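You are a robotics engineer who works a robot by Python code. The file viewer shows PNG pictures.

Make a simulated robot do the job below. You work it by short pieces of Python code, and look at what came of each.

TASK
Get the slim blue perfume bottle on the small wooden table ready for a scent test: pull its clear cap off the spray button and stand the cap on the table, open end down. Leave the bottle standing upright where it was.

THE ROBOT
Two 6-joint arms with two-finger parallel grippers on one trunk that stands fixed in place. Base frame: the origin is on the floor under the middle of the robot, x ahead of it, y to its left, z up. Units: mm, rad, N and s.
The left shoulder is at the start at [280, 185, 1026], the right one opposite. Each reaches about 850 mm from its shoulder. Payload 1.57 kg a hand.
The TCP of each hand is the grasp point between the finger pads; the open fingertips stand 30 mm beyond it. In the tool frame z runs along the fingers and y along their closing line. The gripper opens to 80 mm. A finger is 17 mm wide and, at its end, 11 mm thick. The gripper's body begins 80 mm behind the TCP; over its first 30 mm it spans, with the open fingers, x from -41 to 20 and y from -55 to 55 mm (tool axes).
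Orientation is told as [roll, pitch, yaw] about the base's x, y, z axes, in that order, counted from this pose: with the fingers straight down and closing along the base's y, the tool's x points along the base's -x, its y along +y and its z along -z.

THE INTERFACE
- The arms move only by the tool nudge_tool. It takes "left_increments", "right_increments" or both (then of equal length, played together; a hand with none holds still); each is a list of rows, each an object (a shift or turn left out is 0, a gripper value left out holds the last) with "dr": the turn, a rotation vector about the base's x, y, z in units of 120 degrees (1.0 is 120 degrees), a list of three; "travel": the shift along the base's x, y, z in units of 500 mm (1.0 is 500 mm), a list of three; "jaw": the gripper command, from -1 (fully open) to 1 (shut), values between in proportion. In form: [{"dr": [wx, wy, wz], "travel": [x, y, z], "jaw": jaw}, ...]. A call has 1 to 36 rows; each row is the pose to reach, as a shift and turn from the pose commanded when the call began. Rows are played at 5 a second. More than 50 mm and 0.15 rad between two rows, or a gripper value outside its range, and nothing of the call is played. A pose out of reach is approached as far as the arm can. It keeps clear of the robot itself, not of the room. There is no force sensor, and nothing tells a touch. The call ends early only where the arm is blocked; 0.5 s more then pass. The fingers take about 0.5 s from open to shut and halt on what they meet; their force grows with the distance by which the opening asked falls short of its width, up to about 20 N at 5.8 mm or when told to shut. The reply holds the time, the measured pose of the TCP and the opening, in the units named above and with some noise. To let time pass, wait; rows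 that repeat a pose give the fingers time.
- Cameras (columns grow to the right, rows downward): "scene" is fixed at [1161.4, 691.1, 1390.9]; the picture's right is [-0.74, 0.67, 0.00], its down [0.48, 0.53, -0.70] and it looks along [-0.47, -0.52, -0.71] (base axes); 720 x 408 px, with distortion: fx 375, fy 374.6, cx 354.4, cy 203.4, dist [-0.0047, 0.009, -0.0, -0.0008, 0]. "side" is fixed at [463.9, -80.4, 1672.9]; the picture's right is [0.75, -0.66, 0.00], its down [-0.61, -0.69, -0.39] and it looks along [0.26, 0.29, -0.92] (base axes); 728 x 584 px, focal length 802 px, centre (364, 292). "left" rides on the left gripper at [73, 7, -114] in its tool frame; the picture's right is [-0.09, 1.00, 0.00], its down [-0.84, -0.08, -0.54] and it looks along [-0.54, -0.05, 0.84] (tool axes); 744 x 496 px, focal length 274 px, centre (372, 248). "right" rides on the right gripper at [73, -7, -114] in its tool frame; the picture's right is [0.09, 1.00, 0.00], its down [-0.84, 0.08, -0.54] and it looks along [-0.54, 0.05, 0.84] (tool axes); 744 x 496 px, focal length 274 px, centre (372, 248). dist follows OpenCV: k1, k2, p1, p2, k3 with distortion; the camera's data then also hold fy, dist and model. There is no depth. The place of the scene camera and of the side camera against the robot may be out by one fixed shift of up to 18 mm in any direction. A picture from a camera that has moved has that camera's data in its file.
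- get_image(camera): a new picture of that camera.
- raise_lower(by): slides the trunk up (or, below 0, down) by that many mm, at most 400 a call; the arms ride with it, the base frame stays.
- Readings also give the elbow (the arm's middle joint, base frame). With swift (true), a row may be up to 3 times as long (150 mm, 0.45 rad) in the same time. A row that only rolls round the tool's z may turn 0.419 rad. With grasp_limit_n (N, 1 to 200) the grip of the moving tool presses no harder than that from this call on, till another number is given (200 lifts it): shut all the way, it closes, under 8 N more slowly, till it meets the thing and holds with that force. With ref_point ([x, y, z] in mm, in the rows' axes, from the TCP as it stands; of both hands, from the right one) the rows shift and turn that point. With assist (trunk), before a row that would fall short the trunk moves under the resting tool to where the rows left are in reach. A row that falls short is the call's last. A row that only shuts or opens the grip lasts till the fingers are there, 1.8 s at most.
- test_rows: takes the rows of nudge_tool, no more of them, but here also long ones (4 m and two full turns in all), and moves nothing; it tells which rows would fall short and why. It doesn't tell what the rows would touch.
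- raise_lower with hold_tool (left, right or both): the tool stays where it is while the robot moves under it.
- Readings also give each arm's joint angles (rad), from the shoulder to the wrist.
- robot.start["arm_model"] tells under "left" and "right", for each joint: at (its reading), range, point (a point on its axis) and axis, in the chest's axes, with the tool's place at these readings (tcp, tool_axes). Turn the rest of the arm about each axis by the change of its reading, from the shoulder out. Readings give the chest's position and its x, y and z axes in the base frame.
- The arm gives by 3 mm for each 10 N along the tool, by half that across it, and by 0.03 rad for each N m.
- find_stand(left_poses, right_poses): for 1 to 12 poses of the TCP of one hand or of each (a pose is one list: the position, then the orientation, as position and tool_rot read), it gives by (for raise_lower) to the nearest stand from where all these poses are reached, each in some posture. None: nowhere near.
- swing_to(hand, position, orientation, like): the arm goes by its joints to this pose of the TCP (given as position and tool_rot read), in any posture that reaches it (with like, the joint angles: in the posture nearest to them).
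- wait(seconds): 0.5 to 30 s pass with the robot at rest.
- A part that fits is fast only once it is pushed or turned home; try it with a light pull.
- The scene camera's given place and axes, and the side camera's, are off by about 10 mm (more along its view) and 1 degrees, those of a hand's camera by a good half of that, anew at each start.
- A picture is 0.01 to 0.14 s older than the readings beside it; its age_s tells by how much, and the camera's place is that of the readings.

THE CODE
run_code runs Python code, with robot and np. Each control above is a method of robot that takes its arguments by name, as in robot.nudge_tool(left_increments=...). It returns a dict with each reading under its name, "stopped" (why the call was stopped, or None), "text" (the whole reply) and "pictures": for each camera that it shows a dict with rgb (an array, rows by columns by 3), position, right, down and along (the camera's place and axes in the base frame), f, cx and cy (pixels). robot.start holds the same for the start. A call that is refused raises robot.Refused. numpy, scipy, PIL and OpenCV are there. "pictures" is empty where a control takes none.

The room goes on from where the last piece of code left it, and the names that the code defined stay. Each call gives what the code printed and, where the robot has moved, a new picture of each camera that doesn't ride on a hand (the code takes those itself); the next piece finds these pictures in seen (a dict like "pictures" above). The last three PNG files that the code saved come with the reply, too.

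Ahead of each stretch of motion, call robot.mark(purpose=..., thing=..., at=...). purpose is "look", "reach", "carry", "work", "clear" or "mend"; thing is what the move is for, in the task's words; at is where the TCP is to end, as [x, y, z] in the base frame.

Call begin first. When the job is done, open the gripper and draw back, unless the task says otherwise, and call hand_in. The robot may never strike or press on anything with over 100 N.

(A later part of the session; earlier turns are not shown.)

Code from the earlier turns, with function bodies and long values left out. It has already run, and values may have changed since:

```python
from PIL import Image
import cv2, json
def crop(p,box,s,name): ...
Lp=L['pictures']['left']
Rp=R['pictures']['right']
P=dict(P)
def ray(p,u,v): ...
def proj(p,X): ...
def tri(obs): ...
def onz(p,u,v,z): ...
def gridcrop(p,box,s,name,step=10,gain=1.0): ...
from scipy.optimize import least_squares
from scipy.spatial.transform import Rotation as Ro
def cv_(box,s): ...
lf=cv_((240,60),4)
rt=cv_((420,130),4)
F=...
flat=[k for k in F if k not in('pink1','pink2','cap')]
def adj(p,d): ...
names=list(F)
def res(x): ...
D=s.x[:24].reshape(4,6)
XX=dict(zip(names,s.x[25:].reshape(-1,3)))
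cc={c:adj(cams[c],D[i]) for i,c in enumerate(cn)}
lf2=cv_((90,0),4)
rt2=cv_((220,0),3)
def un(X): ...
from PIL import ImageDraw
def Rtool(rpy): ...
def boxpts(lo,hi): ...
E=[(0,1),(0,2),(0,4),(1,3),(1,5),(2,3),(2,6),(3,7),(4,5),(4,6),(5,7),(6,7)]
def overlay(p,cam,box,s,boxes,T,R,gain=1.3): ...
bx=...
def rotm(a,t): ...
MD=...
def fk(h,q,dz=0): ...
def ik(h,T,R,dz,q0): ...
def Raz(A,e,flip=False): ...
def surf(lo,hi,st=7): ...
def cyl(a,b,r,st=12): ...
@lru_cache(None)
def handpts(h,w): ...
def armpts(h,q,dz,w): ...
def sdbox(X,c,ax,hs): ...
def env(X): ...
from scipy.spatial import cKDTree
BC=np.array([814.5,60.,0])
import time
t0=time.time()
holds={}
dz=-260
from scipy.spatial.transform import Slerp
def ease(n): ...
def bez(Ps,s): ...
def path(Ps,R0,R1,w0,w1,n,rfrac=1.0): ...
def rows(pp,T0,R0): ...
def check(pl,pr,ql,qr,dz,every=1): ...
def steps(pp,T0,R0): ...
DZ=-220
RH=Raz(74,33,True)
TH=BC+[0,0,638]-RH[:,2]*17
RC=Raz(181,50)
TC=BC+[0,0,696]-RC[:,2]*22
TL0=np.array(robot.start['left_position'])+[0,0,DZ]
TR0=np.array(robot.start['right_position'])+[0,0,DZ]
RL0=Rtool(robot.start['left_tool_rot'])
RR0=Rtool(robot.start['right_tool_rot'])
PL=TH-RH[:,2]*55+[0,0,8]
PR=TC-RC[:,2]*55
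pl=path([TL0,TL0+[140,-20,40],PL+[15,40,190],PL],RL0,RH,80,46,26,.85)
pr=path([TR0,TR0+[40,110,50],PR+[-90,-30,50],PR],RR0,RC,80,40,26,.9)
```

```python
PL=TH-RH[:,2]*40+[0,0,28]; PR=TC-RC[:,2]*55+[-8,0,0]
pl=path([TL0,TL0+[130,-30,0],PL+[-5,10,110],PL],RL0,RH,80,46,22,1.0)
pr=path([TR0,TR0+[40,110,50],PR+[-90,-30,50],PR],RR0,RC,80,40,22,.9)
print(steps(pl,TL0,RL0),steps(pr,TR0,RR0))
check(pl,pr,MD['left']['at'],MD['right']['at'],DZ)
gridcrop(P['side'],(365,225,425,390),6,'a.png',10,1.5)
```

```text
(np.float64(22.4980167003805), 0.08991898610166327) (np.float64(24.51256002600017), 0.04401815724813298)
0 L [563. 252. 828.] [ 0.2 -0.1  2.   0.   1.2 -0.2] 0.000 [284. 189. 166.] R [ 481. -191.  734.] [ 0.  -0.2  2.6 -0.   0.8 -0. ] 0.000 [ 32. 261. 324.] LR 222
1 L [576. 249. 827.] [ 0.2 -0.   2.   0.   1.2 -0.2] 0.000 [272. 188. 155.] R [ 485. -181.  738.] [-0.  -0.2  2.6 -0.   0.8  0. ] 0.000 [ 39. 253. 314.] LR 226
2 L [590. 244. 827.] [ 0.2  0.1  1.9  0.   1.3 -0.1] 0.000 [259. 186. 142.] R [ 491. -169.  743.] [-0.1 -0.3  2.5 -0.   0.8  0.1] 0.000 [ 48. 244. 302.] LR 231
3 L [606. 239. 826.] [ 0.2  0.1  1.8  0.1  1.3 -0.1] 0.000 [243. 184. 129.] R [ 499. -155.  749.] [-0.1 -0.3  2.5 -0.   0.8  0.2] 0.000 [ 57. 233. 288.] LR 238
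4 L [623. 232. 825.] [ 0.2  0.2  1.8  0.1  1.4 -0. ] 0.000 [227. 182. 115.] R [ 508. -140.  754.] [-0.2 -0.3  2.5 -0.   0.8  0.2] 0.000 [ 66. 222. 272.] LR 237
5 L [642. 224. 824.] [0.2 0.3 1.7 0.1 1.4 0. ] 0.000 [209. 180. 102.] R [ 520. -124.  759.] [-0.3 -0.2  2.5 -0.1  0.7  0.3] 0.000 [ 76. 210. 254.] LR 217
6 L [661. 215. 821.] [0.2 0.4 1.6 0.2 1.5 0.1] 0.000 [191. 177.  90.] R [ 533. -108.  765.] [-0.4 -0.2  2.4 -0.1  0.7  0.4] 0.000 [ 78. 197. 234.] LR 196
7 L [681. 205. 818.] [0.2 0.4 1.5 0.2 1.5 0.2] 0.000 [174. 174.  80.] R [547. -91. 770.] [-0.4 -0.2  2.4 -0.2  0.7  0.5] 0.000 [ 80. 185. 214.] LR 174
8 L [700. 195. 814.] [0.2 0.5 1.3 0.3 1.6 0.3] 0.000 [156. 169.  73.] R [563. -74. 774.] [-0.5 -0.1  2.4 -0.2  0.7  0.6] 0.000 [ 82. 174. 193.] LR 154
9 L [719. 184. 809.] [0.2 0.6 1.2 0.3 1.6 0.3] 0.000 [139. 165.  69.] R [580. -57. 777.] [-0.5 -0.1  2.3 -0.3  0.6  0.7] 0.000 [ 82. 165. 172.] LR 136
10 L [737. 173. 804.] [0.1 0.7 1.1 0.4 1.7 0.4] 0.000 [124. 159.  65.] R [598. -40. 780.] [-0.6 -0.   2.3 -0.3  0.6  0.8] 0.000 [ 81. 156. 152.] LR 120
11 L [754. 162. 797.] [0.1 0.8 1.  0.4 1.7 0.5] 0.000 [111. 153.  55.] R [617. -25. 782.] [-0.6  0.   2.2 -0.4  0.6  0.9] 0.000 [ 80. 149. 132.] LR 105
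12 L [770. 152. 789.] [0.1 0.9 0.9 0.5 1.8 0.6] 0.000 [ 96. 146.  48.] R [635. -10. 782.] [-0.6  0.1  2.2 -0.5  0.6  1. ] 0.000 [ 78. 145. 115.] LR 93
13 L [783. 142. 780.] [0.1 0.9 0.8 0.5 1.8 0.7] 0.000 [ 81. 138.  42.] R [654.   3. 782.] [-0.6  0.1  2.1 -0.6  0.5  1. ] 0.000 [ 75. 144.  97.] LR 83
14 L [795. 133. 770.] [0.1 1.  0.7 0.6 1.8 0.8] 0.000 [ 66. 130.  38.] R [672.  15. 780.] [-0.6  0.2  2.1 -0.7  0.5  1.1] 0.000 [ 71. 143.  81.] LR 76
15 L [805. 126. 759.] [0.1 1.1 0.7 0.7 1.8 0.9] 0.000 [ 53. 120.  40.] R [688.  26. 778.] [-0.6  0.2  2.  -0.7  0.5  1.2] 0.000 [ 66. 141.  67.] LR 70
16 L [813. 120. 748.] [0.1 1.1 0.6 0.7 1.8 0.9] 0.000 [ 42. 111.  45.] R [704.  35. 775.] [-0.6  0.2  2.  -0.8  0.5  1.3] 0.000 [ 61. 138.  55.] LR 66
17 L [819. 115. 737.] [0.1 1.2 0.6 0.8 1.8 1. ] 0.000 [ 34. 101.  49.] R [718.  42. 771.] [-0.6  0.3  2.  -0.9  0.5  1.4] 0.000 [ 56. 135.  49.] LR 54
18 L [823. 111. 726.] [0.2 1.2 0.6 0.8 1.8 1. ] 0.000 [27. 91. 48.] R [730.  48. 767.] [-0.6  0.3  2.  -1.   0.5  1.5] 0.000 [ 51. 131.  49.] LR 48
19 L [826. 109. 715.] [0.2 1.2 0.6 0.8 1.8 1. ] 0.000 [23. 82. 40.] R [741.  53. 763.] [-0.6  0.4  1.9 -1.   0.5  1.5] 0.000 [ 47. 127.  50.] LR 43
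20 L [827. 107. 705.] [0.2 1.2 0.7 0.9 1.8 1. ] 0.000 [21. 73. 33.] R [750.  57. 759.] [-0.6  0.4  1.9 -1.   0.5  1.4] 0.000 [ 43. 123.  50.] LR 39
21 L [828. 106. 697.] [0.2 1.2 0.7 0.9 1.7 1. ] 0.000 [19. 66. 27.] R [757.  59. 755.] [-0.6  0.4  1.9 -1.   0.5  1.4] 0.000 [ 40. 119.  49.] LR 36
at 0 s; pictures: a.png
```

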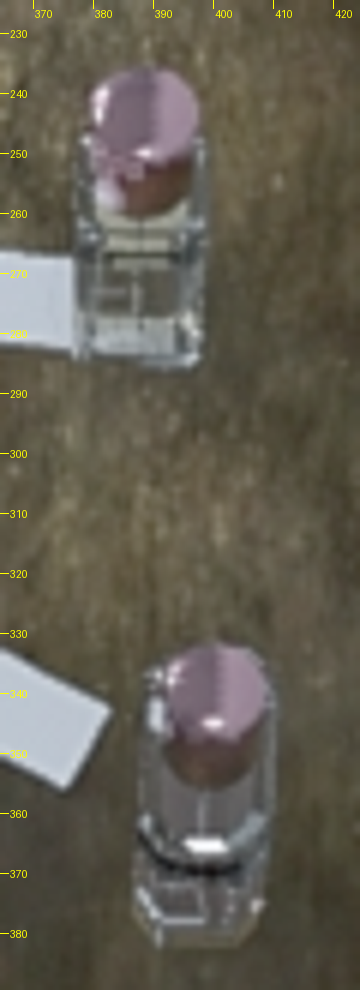

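```python
robot.mark(purpose='reach',thing='slim blue perfume bottle',at=TH.round().tolist())
r=robot.raise_lower(by=DZ); print(r['text'])
CMD={'left':[TL0.copy(),RL0.copy()],'right':[TR0.copy(),RR0.copy()]}
t=robot.test_rows(left_increments=rows(pl,*CMD['left']),right_increments=rows(pr,*CMD['right'])); print(t['text'])
```

```text
clock: 3.1
left_position: [552.6, 255.3, 830.0]
left_tool_rot: [-0.001, -0.002, 0.0]
left_width: 79.9
left_joint angles: [0.251, -0.106, 0.0, 2.084, 0.0, 1.161, -0.251]
left_elbow: [279.9, 184.3, 1138.8]
right_position: [477.5, -200.1, 732.4]
right_tool_rot: [-0.001, -0.001, -0.002]
right_width: 80.0
right_joint angles: [0.073, -0.209, 0.0, 2.56, 0.0, 0.789, -0.073]
right_elbow: [245.9, -182.5, 1136.7]
trunk travel left (down, up): [-401.0, 589.0]
chest position: [280.3, -0.9, 808.3]
chest axes: [[1.0, 0.0, 0.0], [0.0, 1.0, 0.0], [0.0, 0.0, 1.0]]
every row is in reach
at 3 s; pictures: scene, side
```

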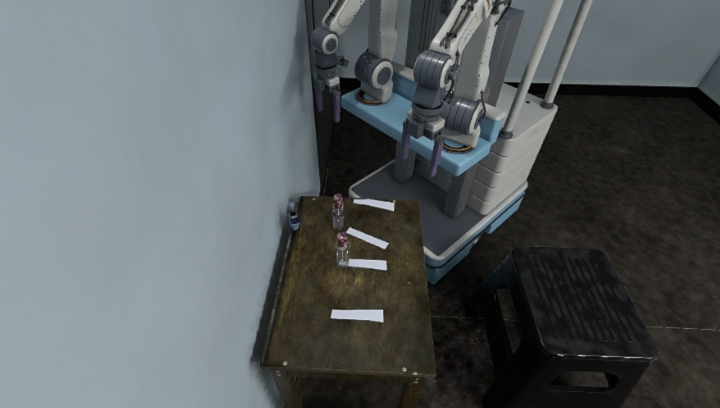

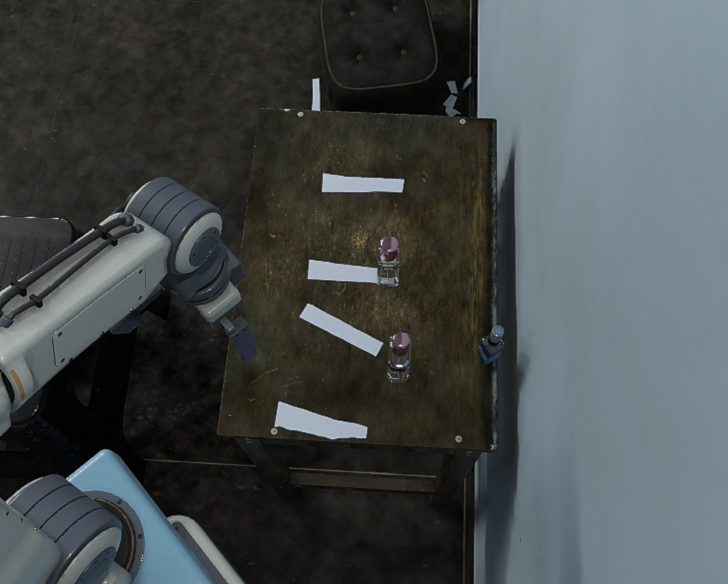

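```python
L1=robot.get_image(camera='left')['pictures']['left']; R1=robot.get_image(camera='right')['pictures']['right']
st1=r
TL=np.array(r['left_position']); RL=Rtool(r['left_tool_rot'])
a=overlay(seen['side'],cc['side'],(180,270,290,380),7,bx[:2],TL,RL)
b=overlay(seen['scene'],cc['scene'],(390,110,460,185),10,bx[:2],TL,RL)
im=Image.new('RGB',(1480,770)); im.paste(a,(0,0)); im.paste(b,(780,0)); im.save('a.png')
def marks(p,cam,pts,s=2,gain=1.4):
    im=gridcrop(p,(0,0,p['rgb'].shape[1],p['rgb'].shape[0]),s,None,50,gain); d=ImageDraw.Draw(im)
    for n,X in pts.items():
        if (X-cam['position'])@cam['along']<10: continue
        u,v=(proj(cam,X)+.5)*s; d.ellipse([u-3,v-3,u+3,v+3],outline='red'); d.text((u+4,v),n,fill='red')
    return im
marks(L1,adj(L1,D[2]),XX).save('b.png'); marks(R1,adj(R1,D[3]),XX).save('c.png')
```

```text
at 3 s; pictures: a.png, b.png, c.png
```

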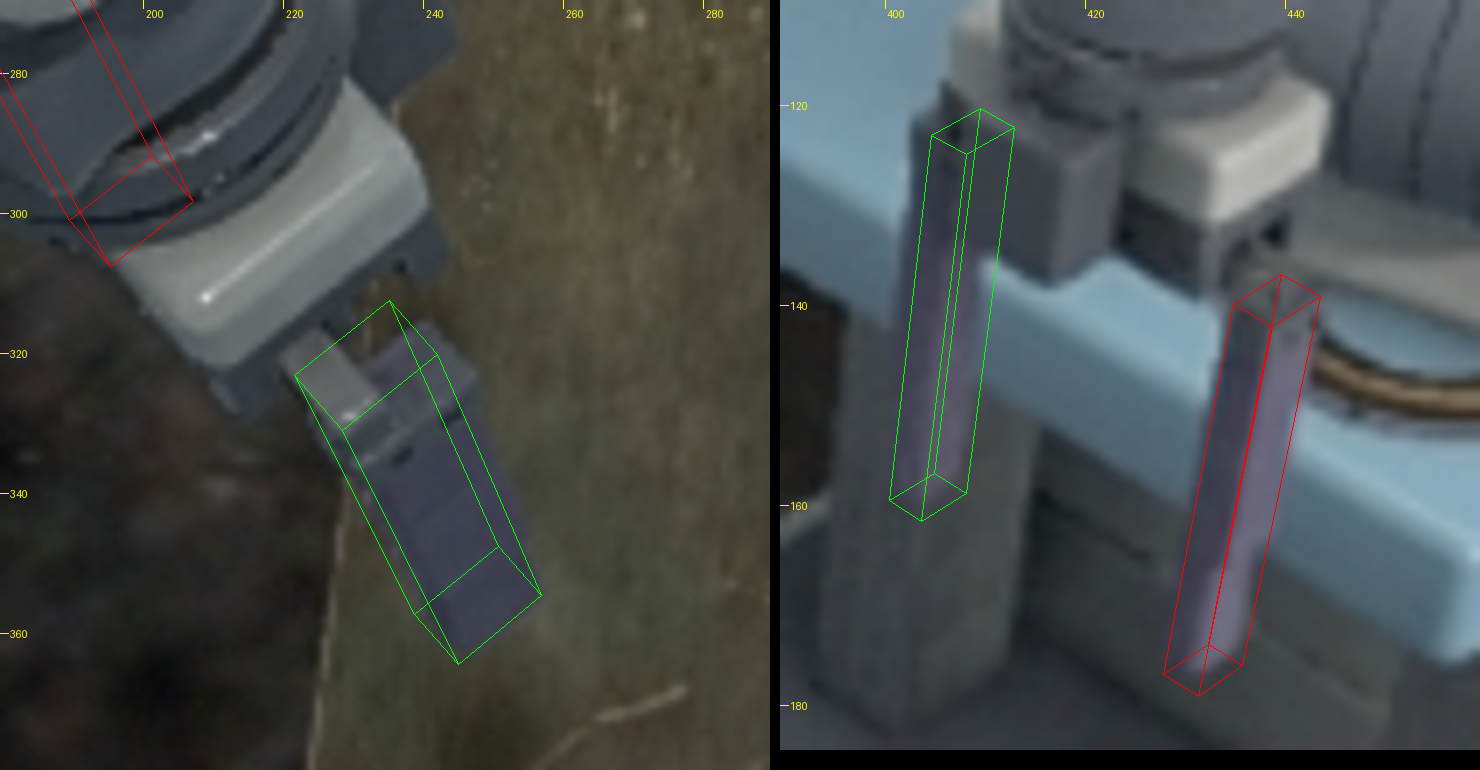

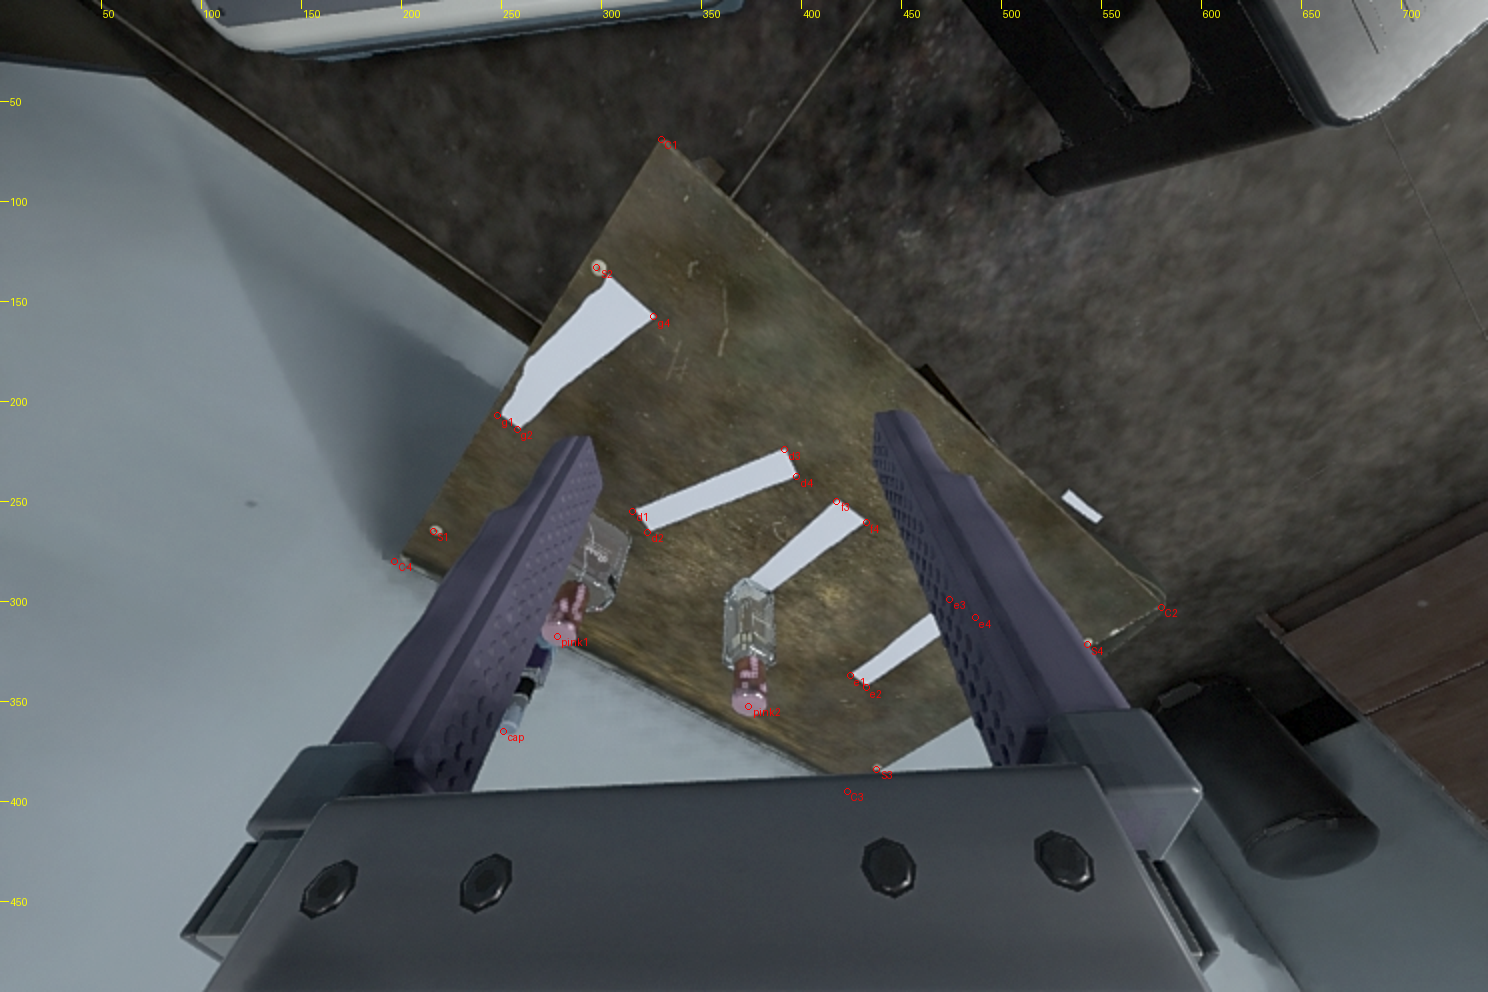

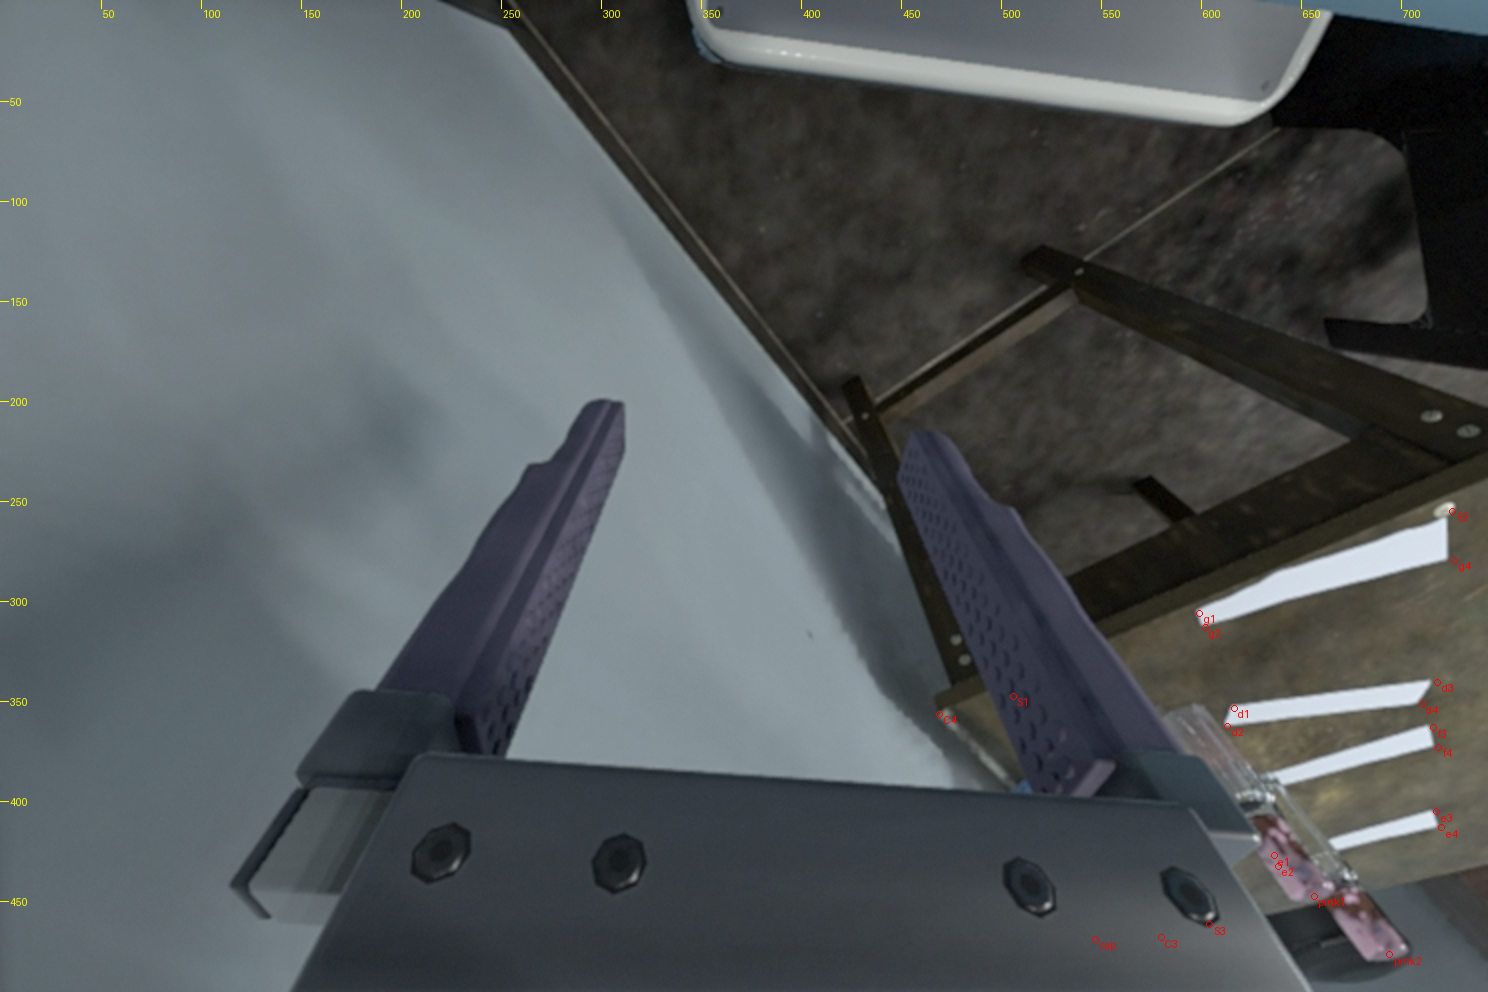

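```python
CMD['left'][0]=np.array([552.9,255.0,829.0]); CMD['right'][0]=np.array([477.4,-199.9,731.2])
def go(left=None,right=None,**kw):
    a={}
    if left: a['left_increments']=rows(left,*CMD['left'])
    if right: a['right_increments']=rows(right,*CMD['right'])
    r=robot.nudge_tool(**a,**kw)
    for h,p in(('left',left),('right',right)):
        if p: CMD[h]=[np.array(p[-1][0],float),p[-1][1].copy()]
    print('stopped',r['stopped'],'clock',r['clock'],'chest',r['chest position'])
    for h in('left','right'):
        print(h,r[h+'_position'],'w',r[h+'_width'],'dpos',(np.array(r[h+'_position'])-CMD[h][0]).round(1),'drot',Ro.from_matrix(Rtool(r[h+'_tool_rot'])@CMD[h][1].T).as_rotvec().round(3),r[h+'_joint angles'])
    return r
def pics(): return robot.get_image(camera='left')['pictures']['left'],robot.get_image(camera='right')['pictures']['right']
robot.mark(purpose='reach',thing='slim blue perfume bottle and its clear cap',at=PL.round().tolist())
st2=go(pl,pr)
L2,R2=pics()
gridcrop(L2,(0,0,744,496),2,'a.png',50,1.3); gridcrop(R2,(0,0,744,496),2,'b.png',50,1.3)
```

```text
stopped None clock 8.1 chest [280.4, -0.9, 808.3]
left [829.3, 106.8, 698.3] w 46.2 dpos [1.6 0.8 1.3] drot [ 0.003 -0.    -0.002] [0.168, 1.243, 0.0, 0.653, 0.871, 1.744, 1.047]
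right [758.4, 58.8, 753.8] w 40.4 dpos [ 1.4 -0.3 -1.2] drot [-0.001 -0.002  0.001] [-0.628, 0.428, 0.0, 1.862, -1.019, 0.449, 1.461]
at 8 s; pictures: scene, side, a.png, b.png
```

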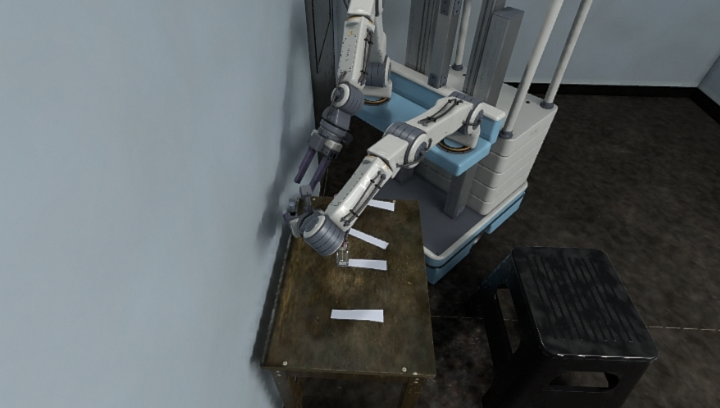

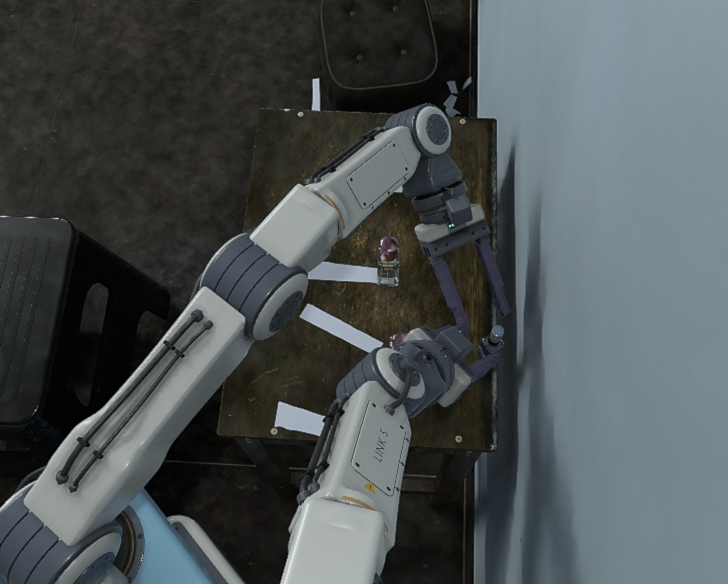

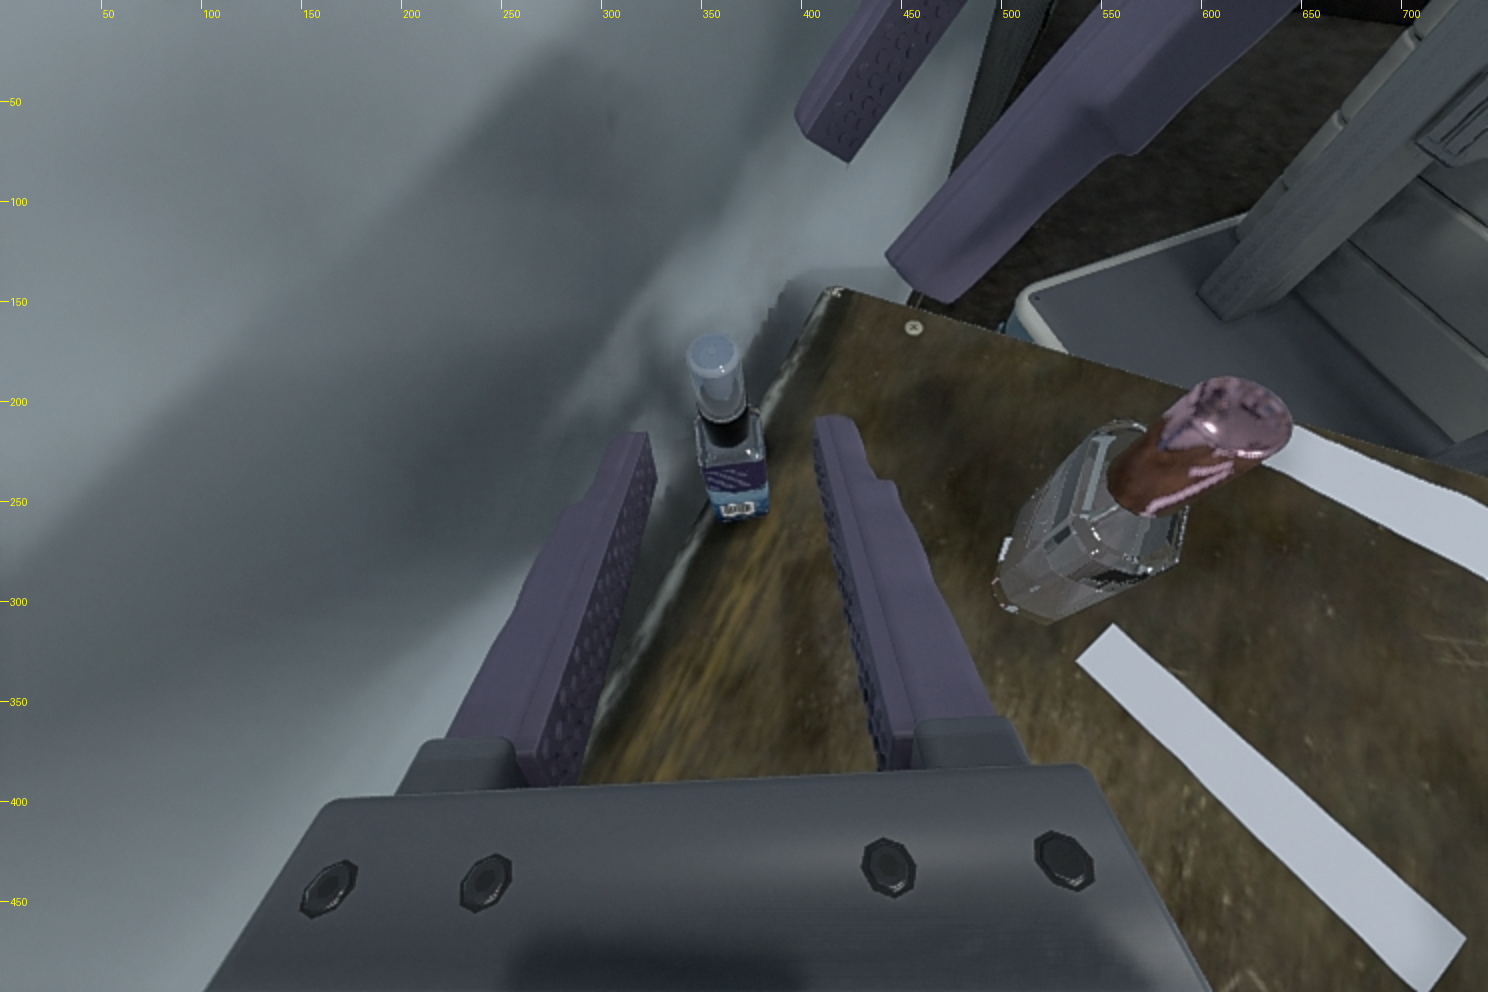

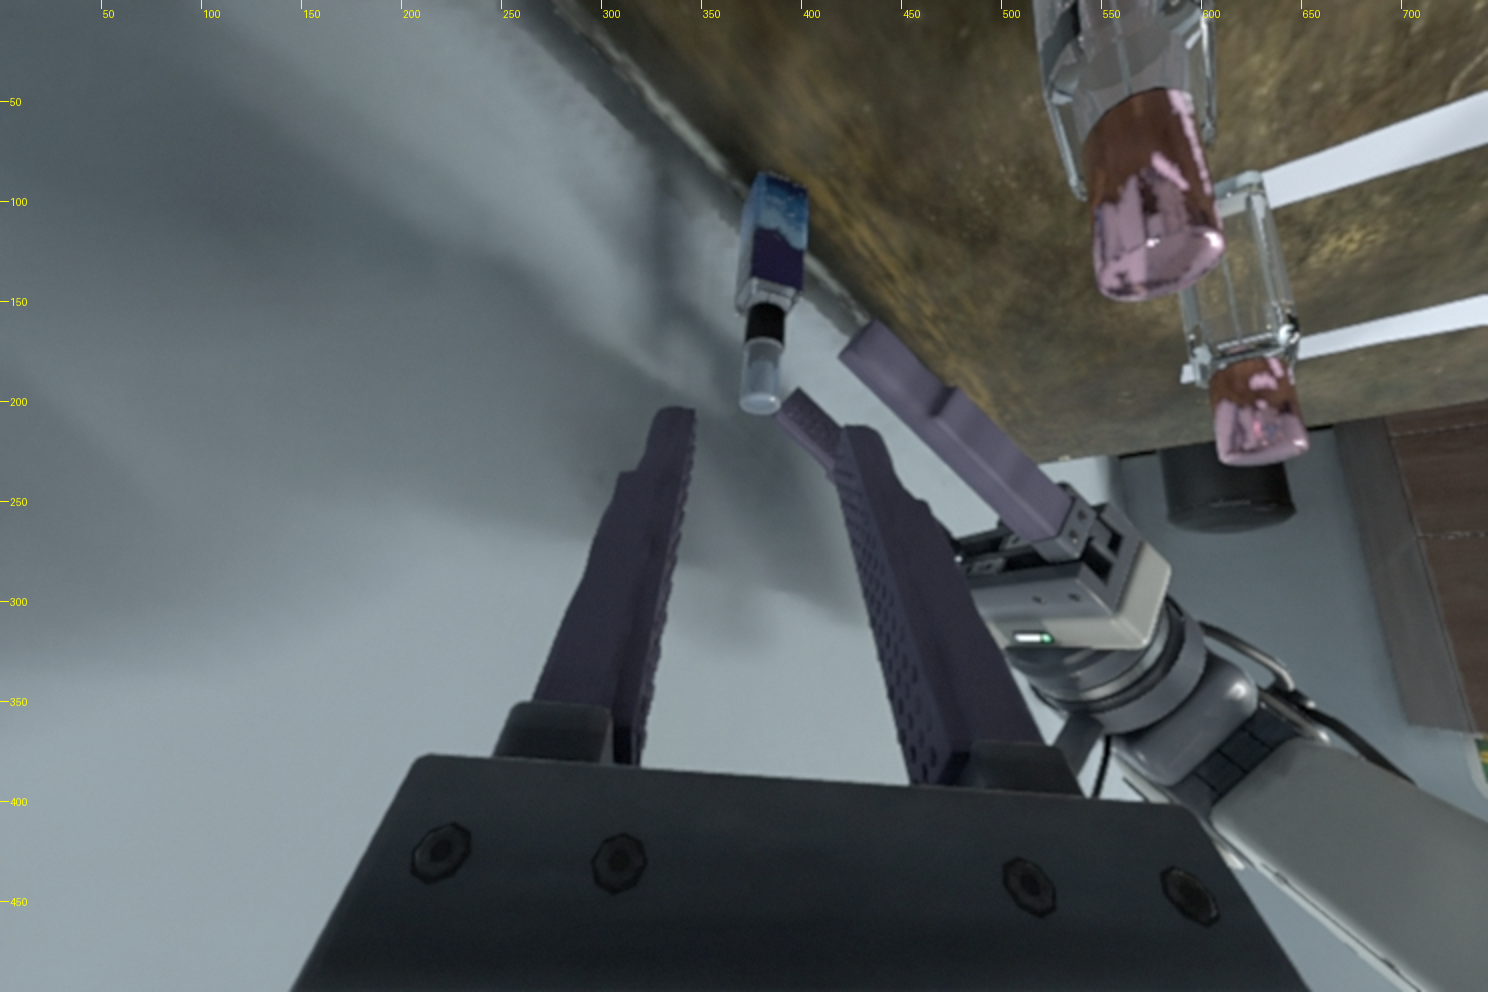

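```python
gridcrop(L2,(295,130,475,280),8,'a.png',10,1.4); gridcrop(R2,(315,75,465,235),8,'b.png',10,1.4)
a=gridcrop(L2,(380,30,500,170),6,None,10,1.4); b=gridcrop(L2,(520,290,744,496),4,None,20,1.2)
im=Image.new('RGB',(1630,840)); im.paste(a,(0,0)); im.paste(b,(730,0)); im.save('c.png')
for p,h in((L2,'left'),(R2,'right')):
    T=np.array(st2[h+'_position']); R=Rtool(st2[h+'_tool_rot'])
    print(h,R.T@(p['position']-T),R.T@p['right'],R.T@p['down'],R.T@p['along'])
for i in range(3):
    a,b=pics(); print(a['position'],b['position'],a['along'],b['along'])
```

```text
left [  72.81158266    7.13510074 -114.15368486] [-0.09171483  0.9957713  -0.00316585] [-0.83709907 -0.07881799 -0.54129433] [-0.53917628 -0.04697112  0.84077573]
right [  74.13455067   -7.00437843 -116.03472359] [ 0.09165205  0.99579399 -0.00152596] [-0.83698665  0.07620826 -0.54183178] [-0.53941516  0.05091064  0.84046645]
[838.  162.3 821.7] [627.1  49.4 794.8] [-0.069  -0.4057 -0.9113] [ 0.9529  0.0683 -0.2954]
[838.  162.3 821.7] [627.1  49.4 794.8] [-0.069  -0.4057 -0.9113] [ 0.9529  0.0683 -0.2954]
[838.  162.3 821.7] [627.1  49.4 794.8] [-0.069  -0.4057 -0.9113] [ 0.9529  0.0683 -0.2954]
at 8 s; pictures: a.png, b.png, c.png
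```

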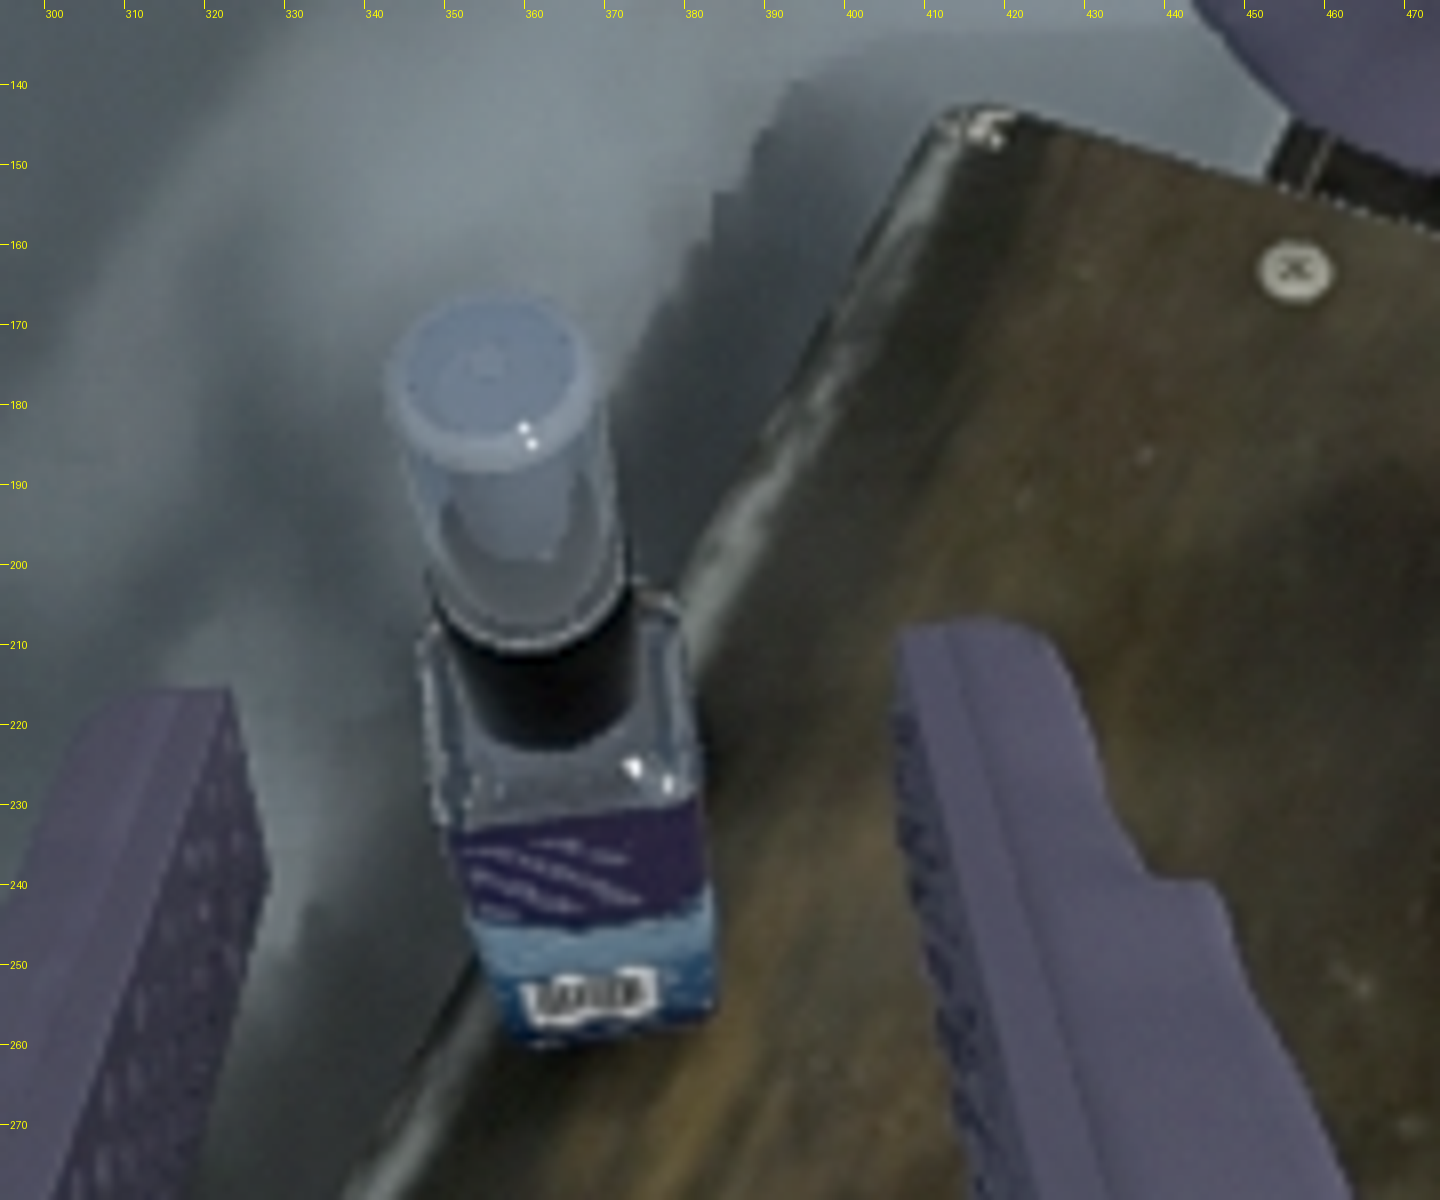

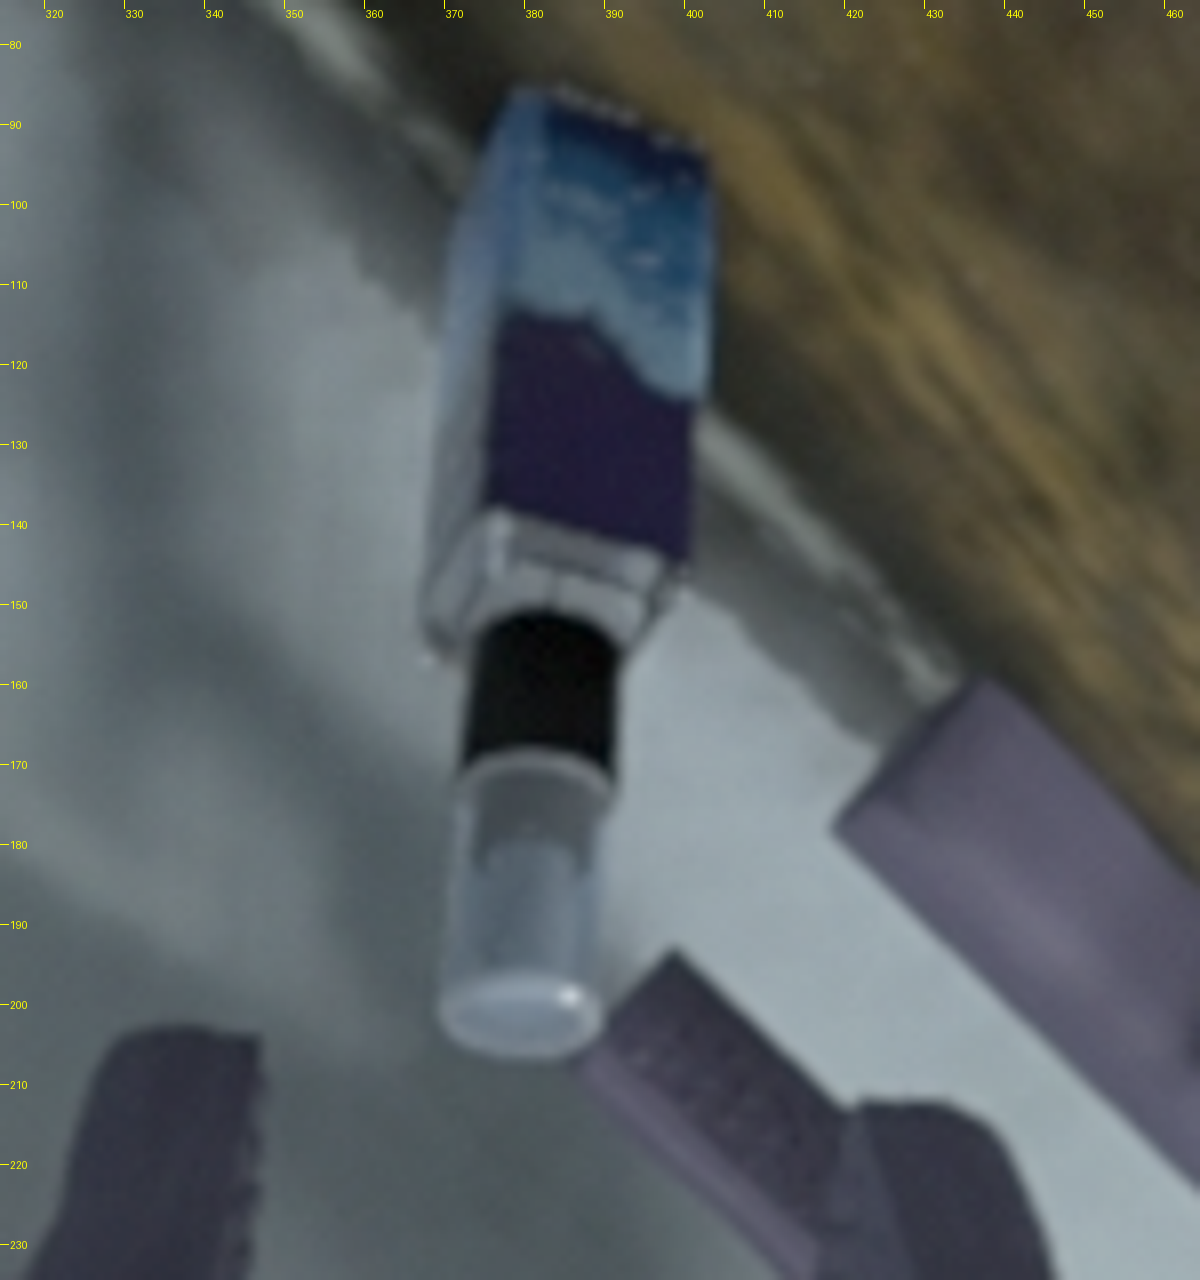

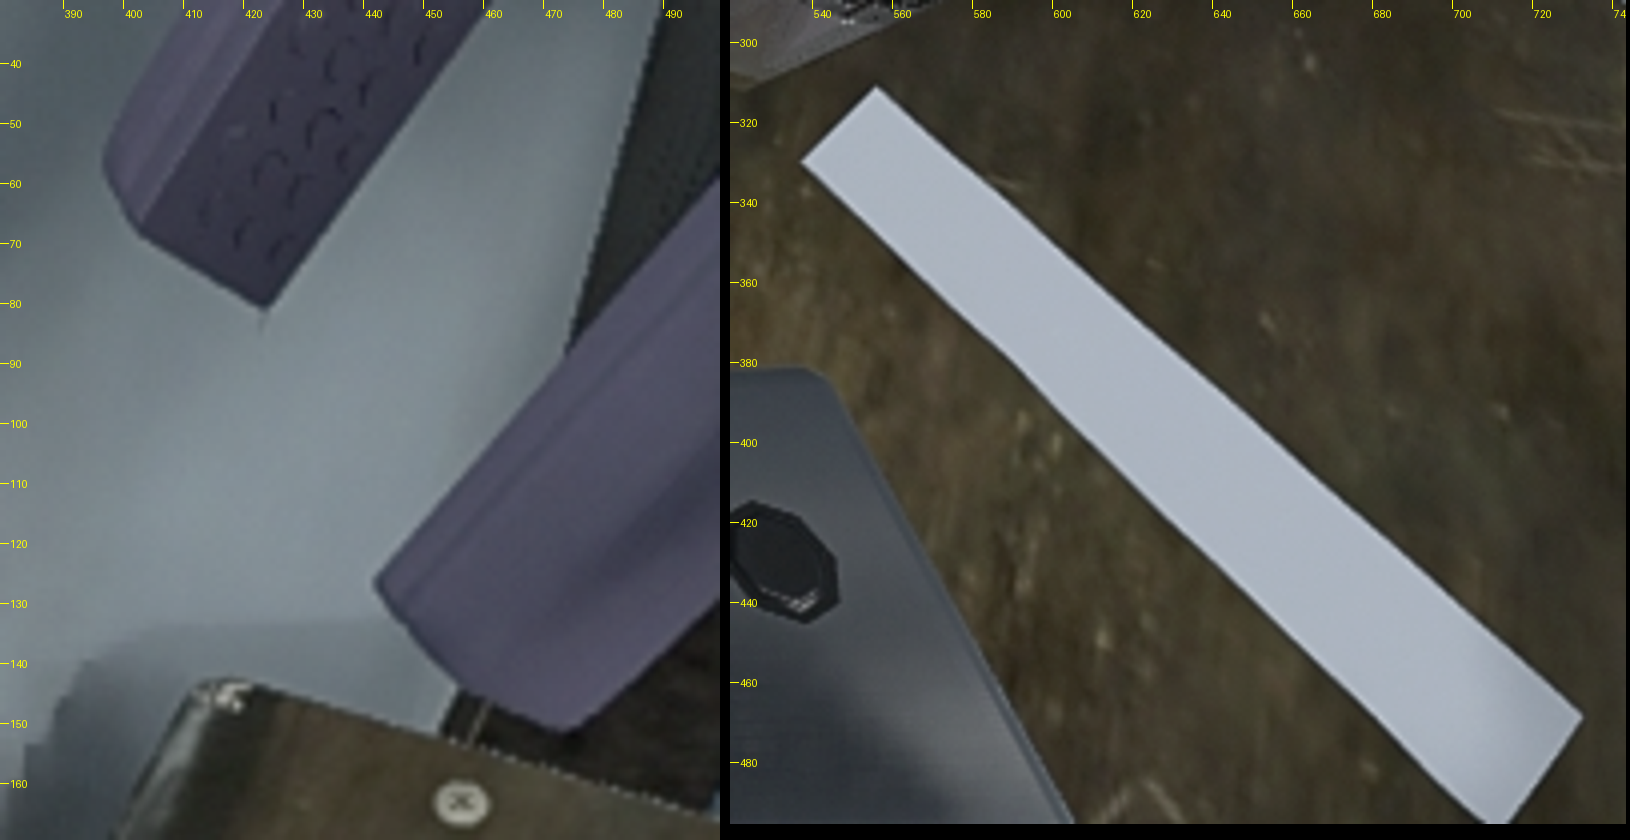

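```python
def pose(st,h): return np.array(st[h+'_position'],float),Rtool(st[h+'_tool_rot']),st[h+'_width']
NOM={'left':np.array([73,7,-114.]),'right':np.array([73,-7,-114.])}
def nomR(h):
    p=Lp if h=='left' else Rp; R=Rtool(robot.start[h+'_tool_rot'])
    M=R.T@np.c_[p['right'],p['down'],p['along']]; u,_,vt=np.linalg.svd(M); return u@vt
NR={h:nomR(h) for h in NOM}
def handcam(h,T,R,m):
    M=R@Ro.from_rotvec(m[3:]).as_matrix()@NR[h]
    return dict(position=T+R@(NOM[h]+m[:3]),right=M[:,0],down=M[:,1],along=M[:,2],f=273.5,cx=372.,cy=248.)
STS={'0':robot.start,'1':st1,'2':st2}
PIC={'L0':Lp,'R0':Rp,'L1':L1,'R1':R1,'L2':L2,'R2':R2}
la=cv_((295,130),8); lb=cv_((380,30),6); lc=cv_((520,290),4); ra=cv_((315,75),8)
F['cap']['L2']=la(487,363); F['cap']['R2']=ra(521,1018); F['S1']['L2']=la(1296,270)
F['d1']['L2']=lc(147,86); F['d2']['L2']=lc(71,161); F['d3']['L2']=lc(854,716)
def subpix(p,uv,w=4):
    g=cv2.cvtColor(p['rgb'],cv2.COLOR_RGB2GRAY).astype(np.float32)
    return tuple(cv2.cornerSubPix(g,np.array([[uv]],np.float32),(w,w),(-1,-1),(3,40,.01))[0,0])
for n in('d1','d2','d3','d4','f3','f4','g1','g2','g4','e1','e2'):
    F[n]['L1']=subpix(L1,proj(adj(L1,D[2]),XX[n]),3)
F['S1']['L1']=(217,264.8); F['S2']['L1']=(298.8,133.2); F['S2']['R1']=(721.5,254.5)
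for n,uv in dict(g4=(723,278.5),g1=(598,306),g2=(601.5,313),d3=(715.5,338.5),d4=(709,350),d1=(615.5,352),d2=(611.5,362)).items(): F[n]['R1']=subpix(R1,uv,3)
# fingertip corners: (view, hand, sx, sy, uv)
FT=[('L2','left',1,-1,la(231,688)),('L2','left',-1,-1,la(272,878)),('L2','left',1,1,la(897,629)),('L2','left',-1,1,la(897,820)),
('L2','right',-1,-1,lb(140,235)),('L2','right',1,-1,lb(267,311)),('L2','right',-1,1,lb(373,583)),
('R2','right',1,-1,ra(262,1036)),('R2','right',1,1,ra(861,1101)),('R2','left',-1,-1,ra(675,946)),('R2','left',-1,1,ra(985,675)),('R2','left',1,1,ra(831,828)),
('L0','left',1,-1,lf(219,633)),('L0','left',-1,-1,lf(245,727)),('L0','left',1,1,lf(789,586)),('L0','left',-1,1,lf(786,690)),
('R0','right',1,1,rt(146,341)),('R0','right',-1,1,rt(114,435)),('R0','right',1,-1,rt2(275,603)),('R0','right',-1,-1,rt2(278,675))]
HN={'L':'left','R':'right'}
def BA():
    global names
    names=list(F); views=[a+k for k in STS for a in'LR']; nv=len(views)
    def unpack(x):
        Dc=x[:12].reshape(2,6); M={'left':x[12:18],'right':x[18:24]}; zt,a,tz,dw=x[24:28]; V=x[28:28+6*nv].reshape(nv,6); X=x[28+6*nv:].reshape(-1,3)
        C={'scene':adj(P['scene'],Dc[0]),'side':adj(P['side'],Dc[1])}; PO={}
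        for v,d in zip(views,V):
            T,R,w=pose(STS[v[1:]],HN[v[0]]); T=T+d[:3]; R=Ro.from_rotvec(d[3:]).as_matrix()@R
            PO[v]=(T,R,w); C[v]=handcam(HN[v[0]],T,R,M[HN[v[0]]])
        return Dc,M,zt,a,tz,dw,V,X,C,PO
    def res(x,pr=False):
        Dc,M,zt,a,tz,dw,V,X,C,PO=unpack(x); r=[]
        for n,Xi in zip(names,X):
            for c,uv in F[n].items():
                e=proj(C[c],Xi)-uv; r+=list(e/.6)
                if pr and np.abs(e).max()>1.3: print(n,c,e.round(1))
            if n in flat: r.append((Xi[2]-zt)/.5)
        for v,h,sx,sy,uv in FT:
            T,R,w=PO[h[0].upper()+v[1:]]; e=proj(C[v],T+R@[sx*a,sy*(w/2+dw),tz])-uv; r+=list(e/.7)
            if pr and np.abs(e).max()>1.3: print(v,h,sx,sy,e.round(1))
        for d in Dc: r+=list(d[:3]/10)+list(d[3:]/.012)
        for d in M.values(): r+=list(d[:3]/3.5)+list(d[3:]/.008)
        for d in V: r+=list(d[:3]/.9)+list(d[3:]/.002)
        r+=[(a-7.5)/1.5,(tz-30)/.7,dw/.7]
        return np.array(r)
    x0=np.r_[D[:2].ravel(),np.zeros(12),607.6,7.5,30,0,np.zeros(6*nv),np.array([XX[n] for n in names]).ravel()]
    s=least_squares(res,x0,loss='soft_l1',x_scale='jac',max_nfev=40); res(s.x,True)
    return unpack(s.x)
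Dc,M,zt,fa,ftz,fdw,V,X,C,PO=BA()
np.set_printoptions(suppress=True,linewidth=160)
print(Dc.round(3),M,zt,fa,ftz,fdw); print(V.round(3))
XX=dict(zip(names,X))
for n in('cap','pink1','pink2','C4','C3','S1'): print(n,XX[n].round(1))
for v in('L2','R2'): print(v,PO[v][0].round(1),CMD[HN[v[0]]][0].round(1))
```

```text
C4 R0 [0.1 1.4]
R2 left -1 1 [-8.2  6. ]
L0 left -1 1 [-0.2 -1.4]
[[  2.999   0.424  15.43    0.004   0.001  -0.001]
 [  8.237  -7.139 -17.074  -0.001   0.011  -0.001]] {'left': array([ 0.6655149 ,  3.40283806,  2.26825744,  0.00239296,  0.00427012, -0.00209515]), 'right': array([-0.77969951, -5.90742342,  4.12746778,  0.00724008, -0.0136654 , -0.01117401])} 599.1891201662927 7.8438311559151 29.88253324144452 0.6247792589142996
[[-0.182  0.131  0.893 -0.    -0.     0.001]
 [ 0.096  0.73   0.092  0.    -0.    -0.   ]
 [ 0.542 -0.319  0.041 -0.    -0.     0.   ]
 [-0.18  -0.198 -0.026 -0.     0.     0.001]
 [-0.167 -0.689 -0.717 -0.001 -0.    -0.   ]
 [-0.117  0.431 -0.181  0.    -0.    -0.   ]]
cap [819.2  60.4 699.1]
pink1 [717.1 131.  708.6]
pink2 [795.4 239.8 706.9]
C4 [735.1 -40.4 599. ]
C3 [1101.3  325.8  599.1]
S1 [708.4   2.9 599.3]
L2 [829.1 106.1 697.6] [827.7 106.  697. ]
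R2 [758.3  59.2 753.6] [757.   59.1 755. ]
at 8 s; pictures: none, as the robot has not moved
```

```python
FT=[f for f in FT if f[:4]!=('R2','left',-1,1)]
Dc,M,zt,fa,ftz,fdw,V,X,C,PO=BA(); XX=dict(zip(names,X)); print(zt,XX['cap'])
ZT=zt; B0=XX['cap'].copy(); BC=np.r_[B0[:2],0]
def drawbottle(p,cam,box,s,bc,ang,hw,hd,zb,rings):
    im=gridcrop(p,box,s,None,10,1.4); d=ImageDraw.Draw(im); f=lambda X:tuple((proj(cam,X)-box[:2]+.5)*s)
    if hw:
        Rz=Ro.from_euler('z',ang,degrees=True).as_matrix()
        uv=[f(bc+Rz@q) for q in boxpts((-hw,-hd,ZT),(hw,hd,zb))]
        for a,b in E: d.line([uv[a],uv[b]],fill='red')
    for r_,z in rings:
        d.line([f(bc+[r_*np.cos(t),r_*np.sin(t),z]) for t in np.linspace(0,2*np.pi,40)],fill='lime')
    return im
rings=[(7.6,698),(7.6,674.5),(7.6,659)]
a=drawbottle(L2,C['L2'],(330,155,400,270),9,BC,-11,11,11,657,rings); b=drawbottle(R2,C['R2'],(350,78,420,215),8,BC,-11,11,11,657,rings)
im=Image.new('RGB',(1200,1100)); im.paste(a,(0,0)); im.paste(b,(640,0)); im.save('a.png')
U=XX['C3']-XX['C4']; U[2]=0; U/=np.linalg.norm(U); N=np.array([-U[1],U[0],0]); AX=np.c_[U,N,[0,0,1]]
W,e=tri([(C['L0'],*lf2(188,186)),(C['R0'],*rt2(188,84))]); print(un(W),e,un(XX['C4']))
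print([un(onz(C[c],*uv,W[2]))[:2].tolist() for c,uv in [('L0',lf2(797,638)),('R0',rt2(632,650)),('side',(476.8,5)),('side',(476,110)),('side',(473.6,480)),('side',(473,580))]])
```

```text
C4 R0 [0.1 1.4]
L0 left -1 1 [-0.2 -1.5]
599.0322714829687 [819.10790416  60.40085526 699.11455443]
[-722.1  -44.9   78.1] [[0.0, 0.1], [0.0, -0.1]] [-130.8  -12.   598.8]
[[-165.8, -42.1], [40.4, -38.3], [1083.3, -42.0], [771.3, -42.2], [-84.4, -43.7], [-267.2, -44.1]]
at 8 s; pictures: a.png
```

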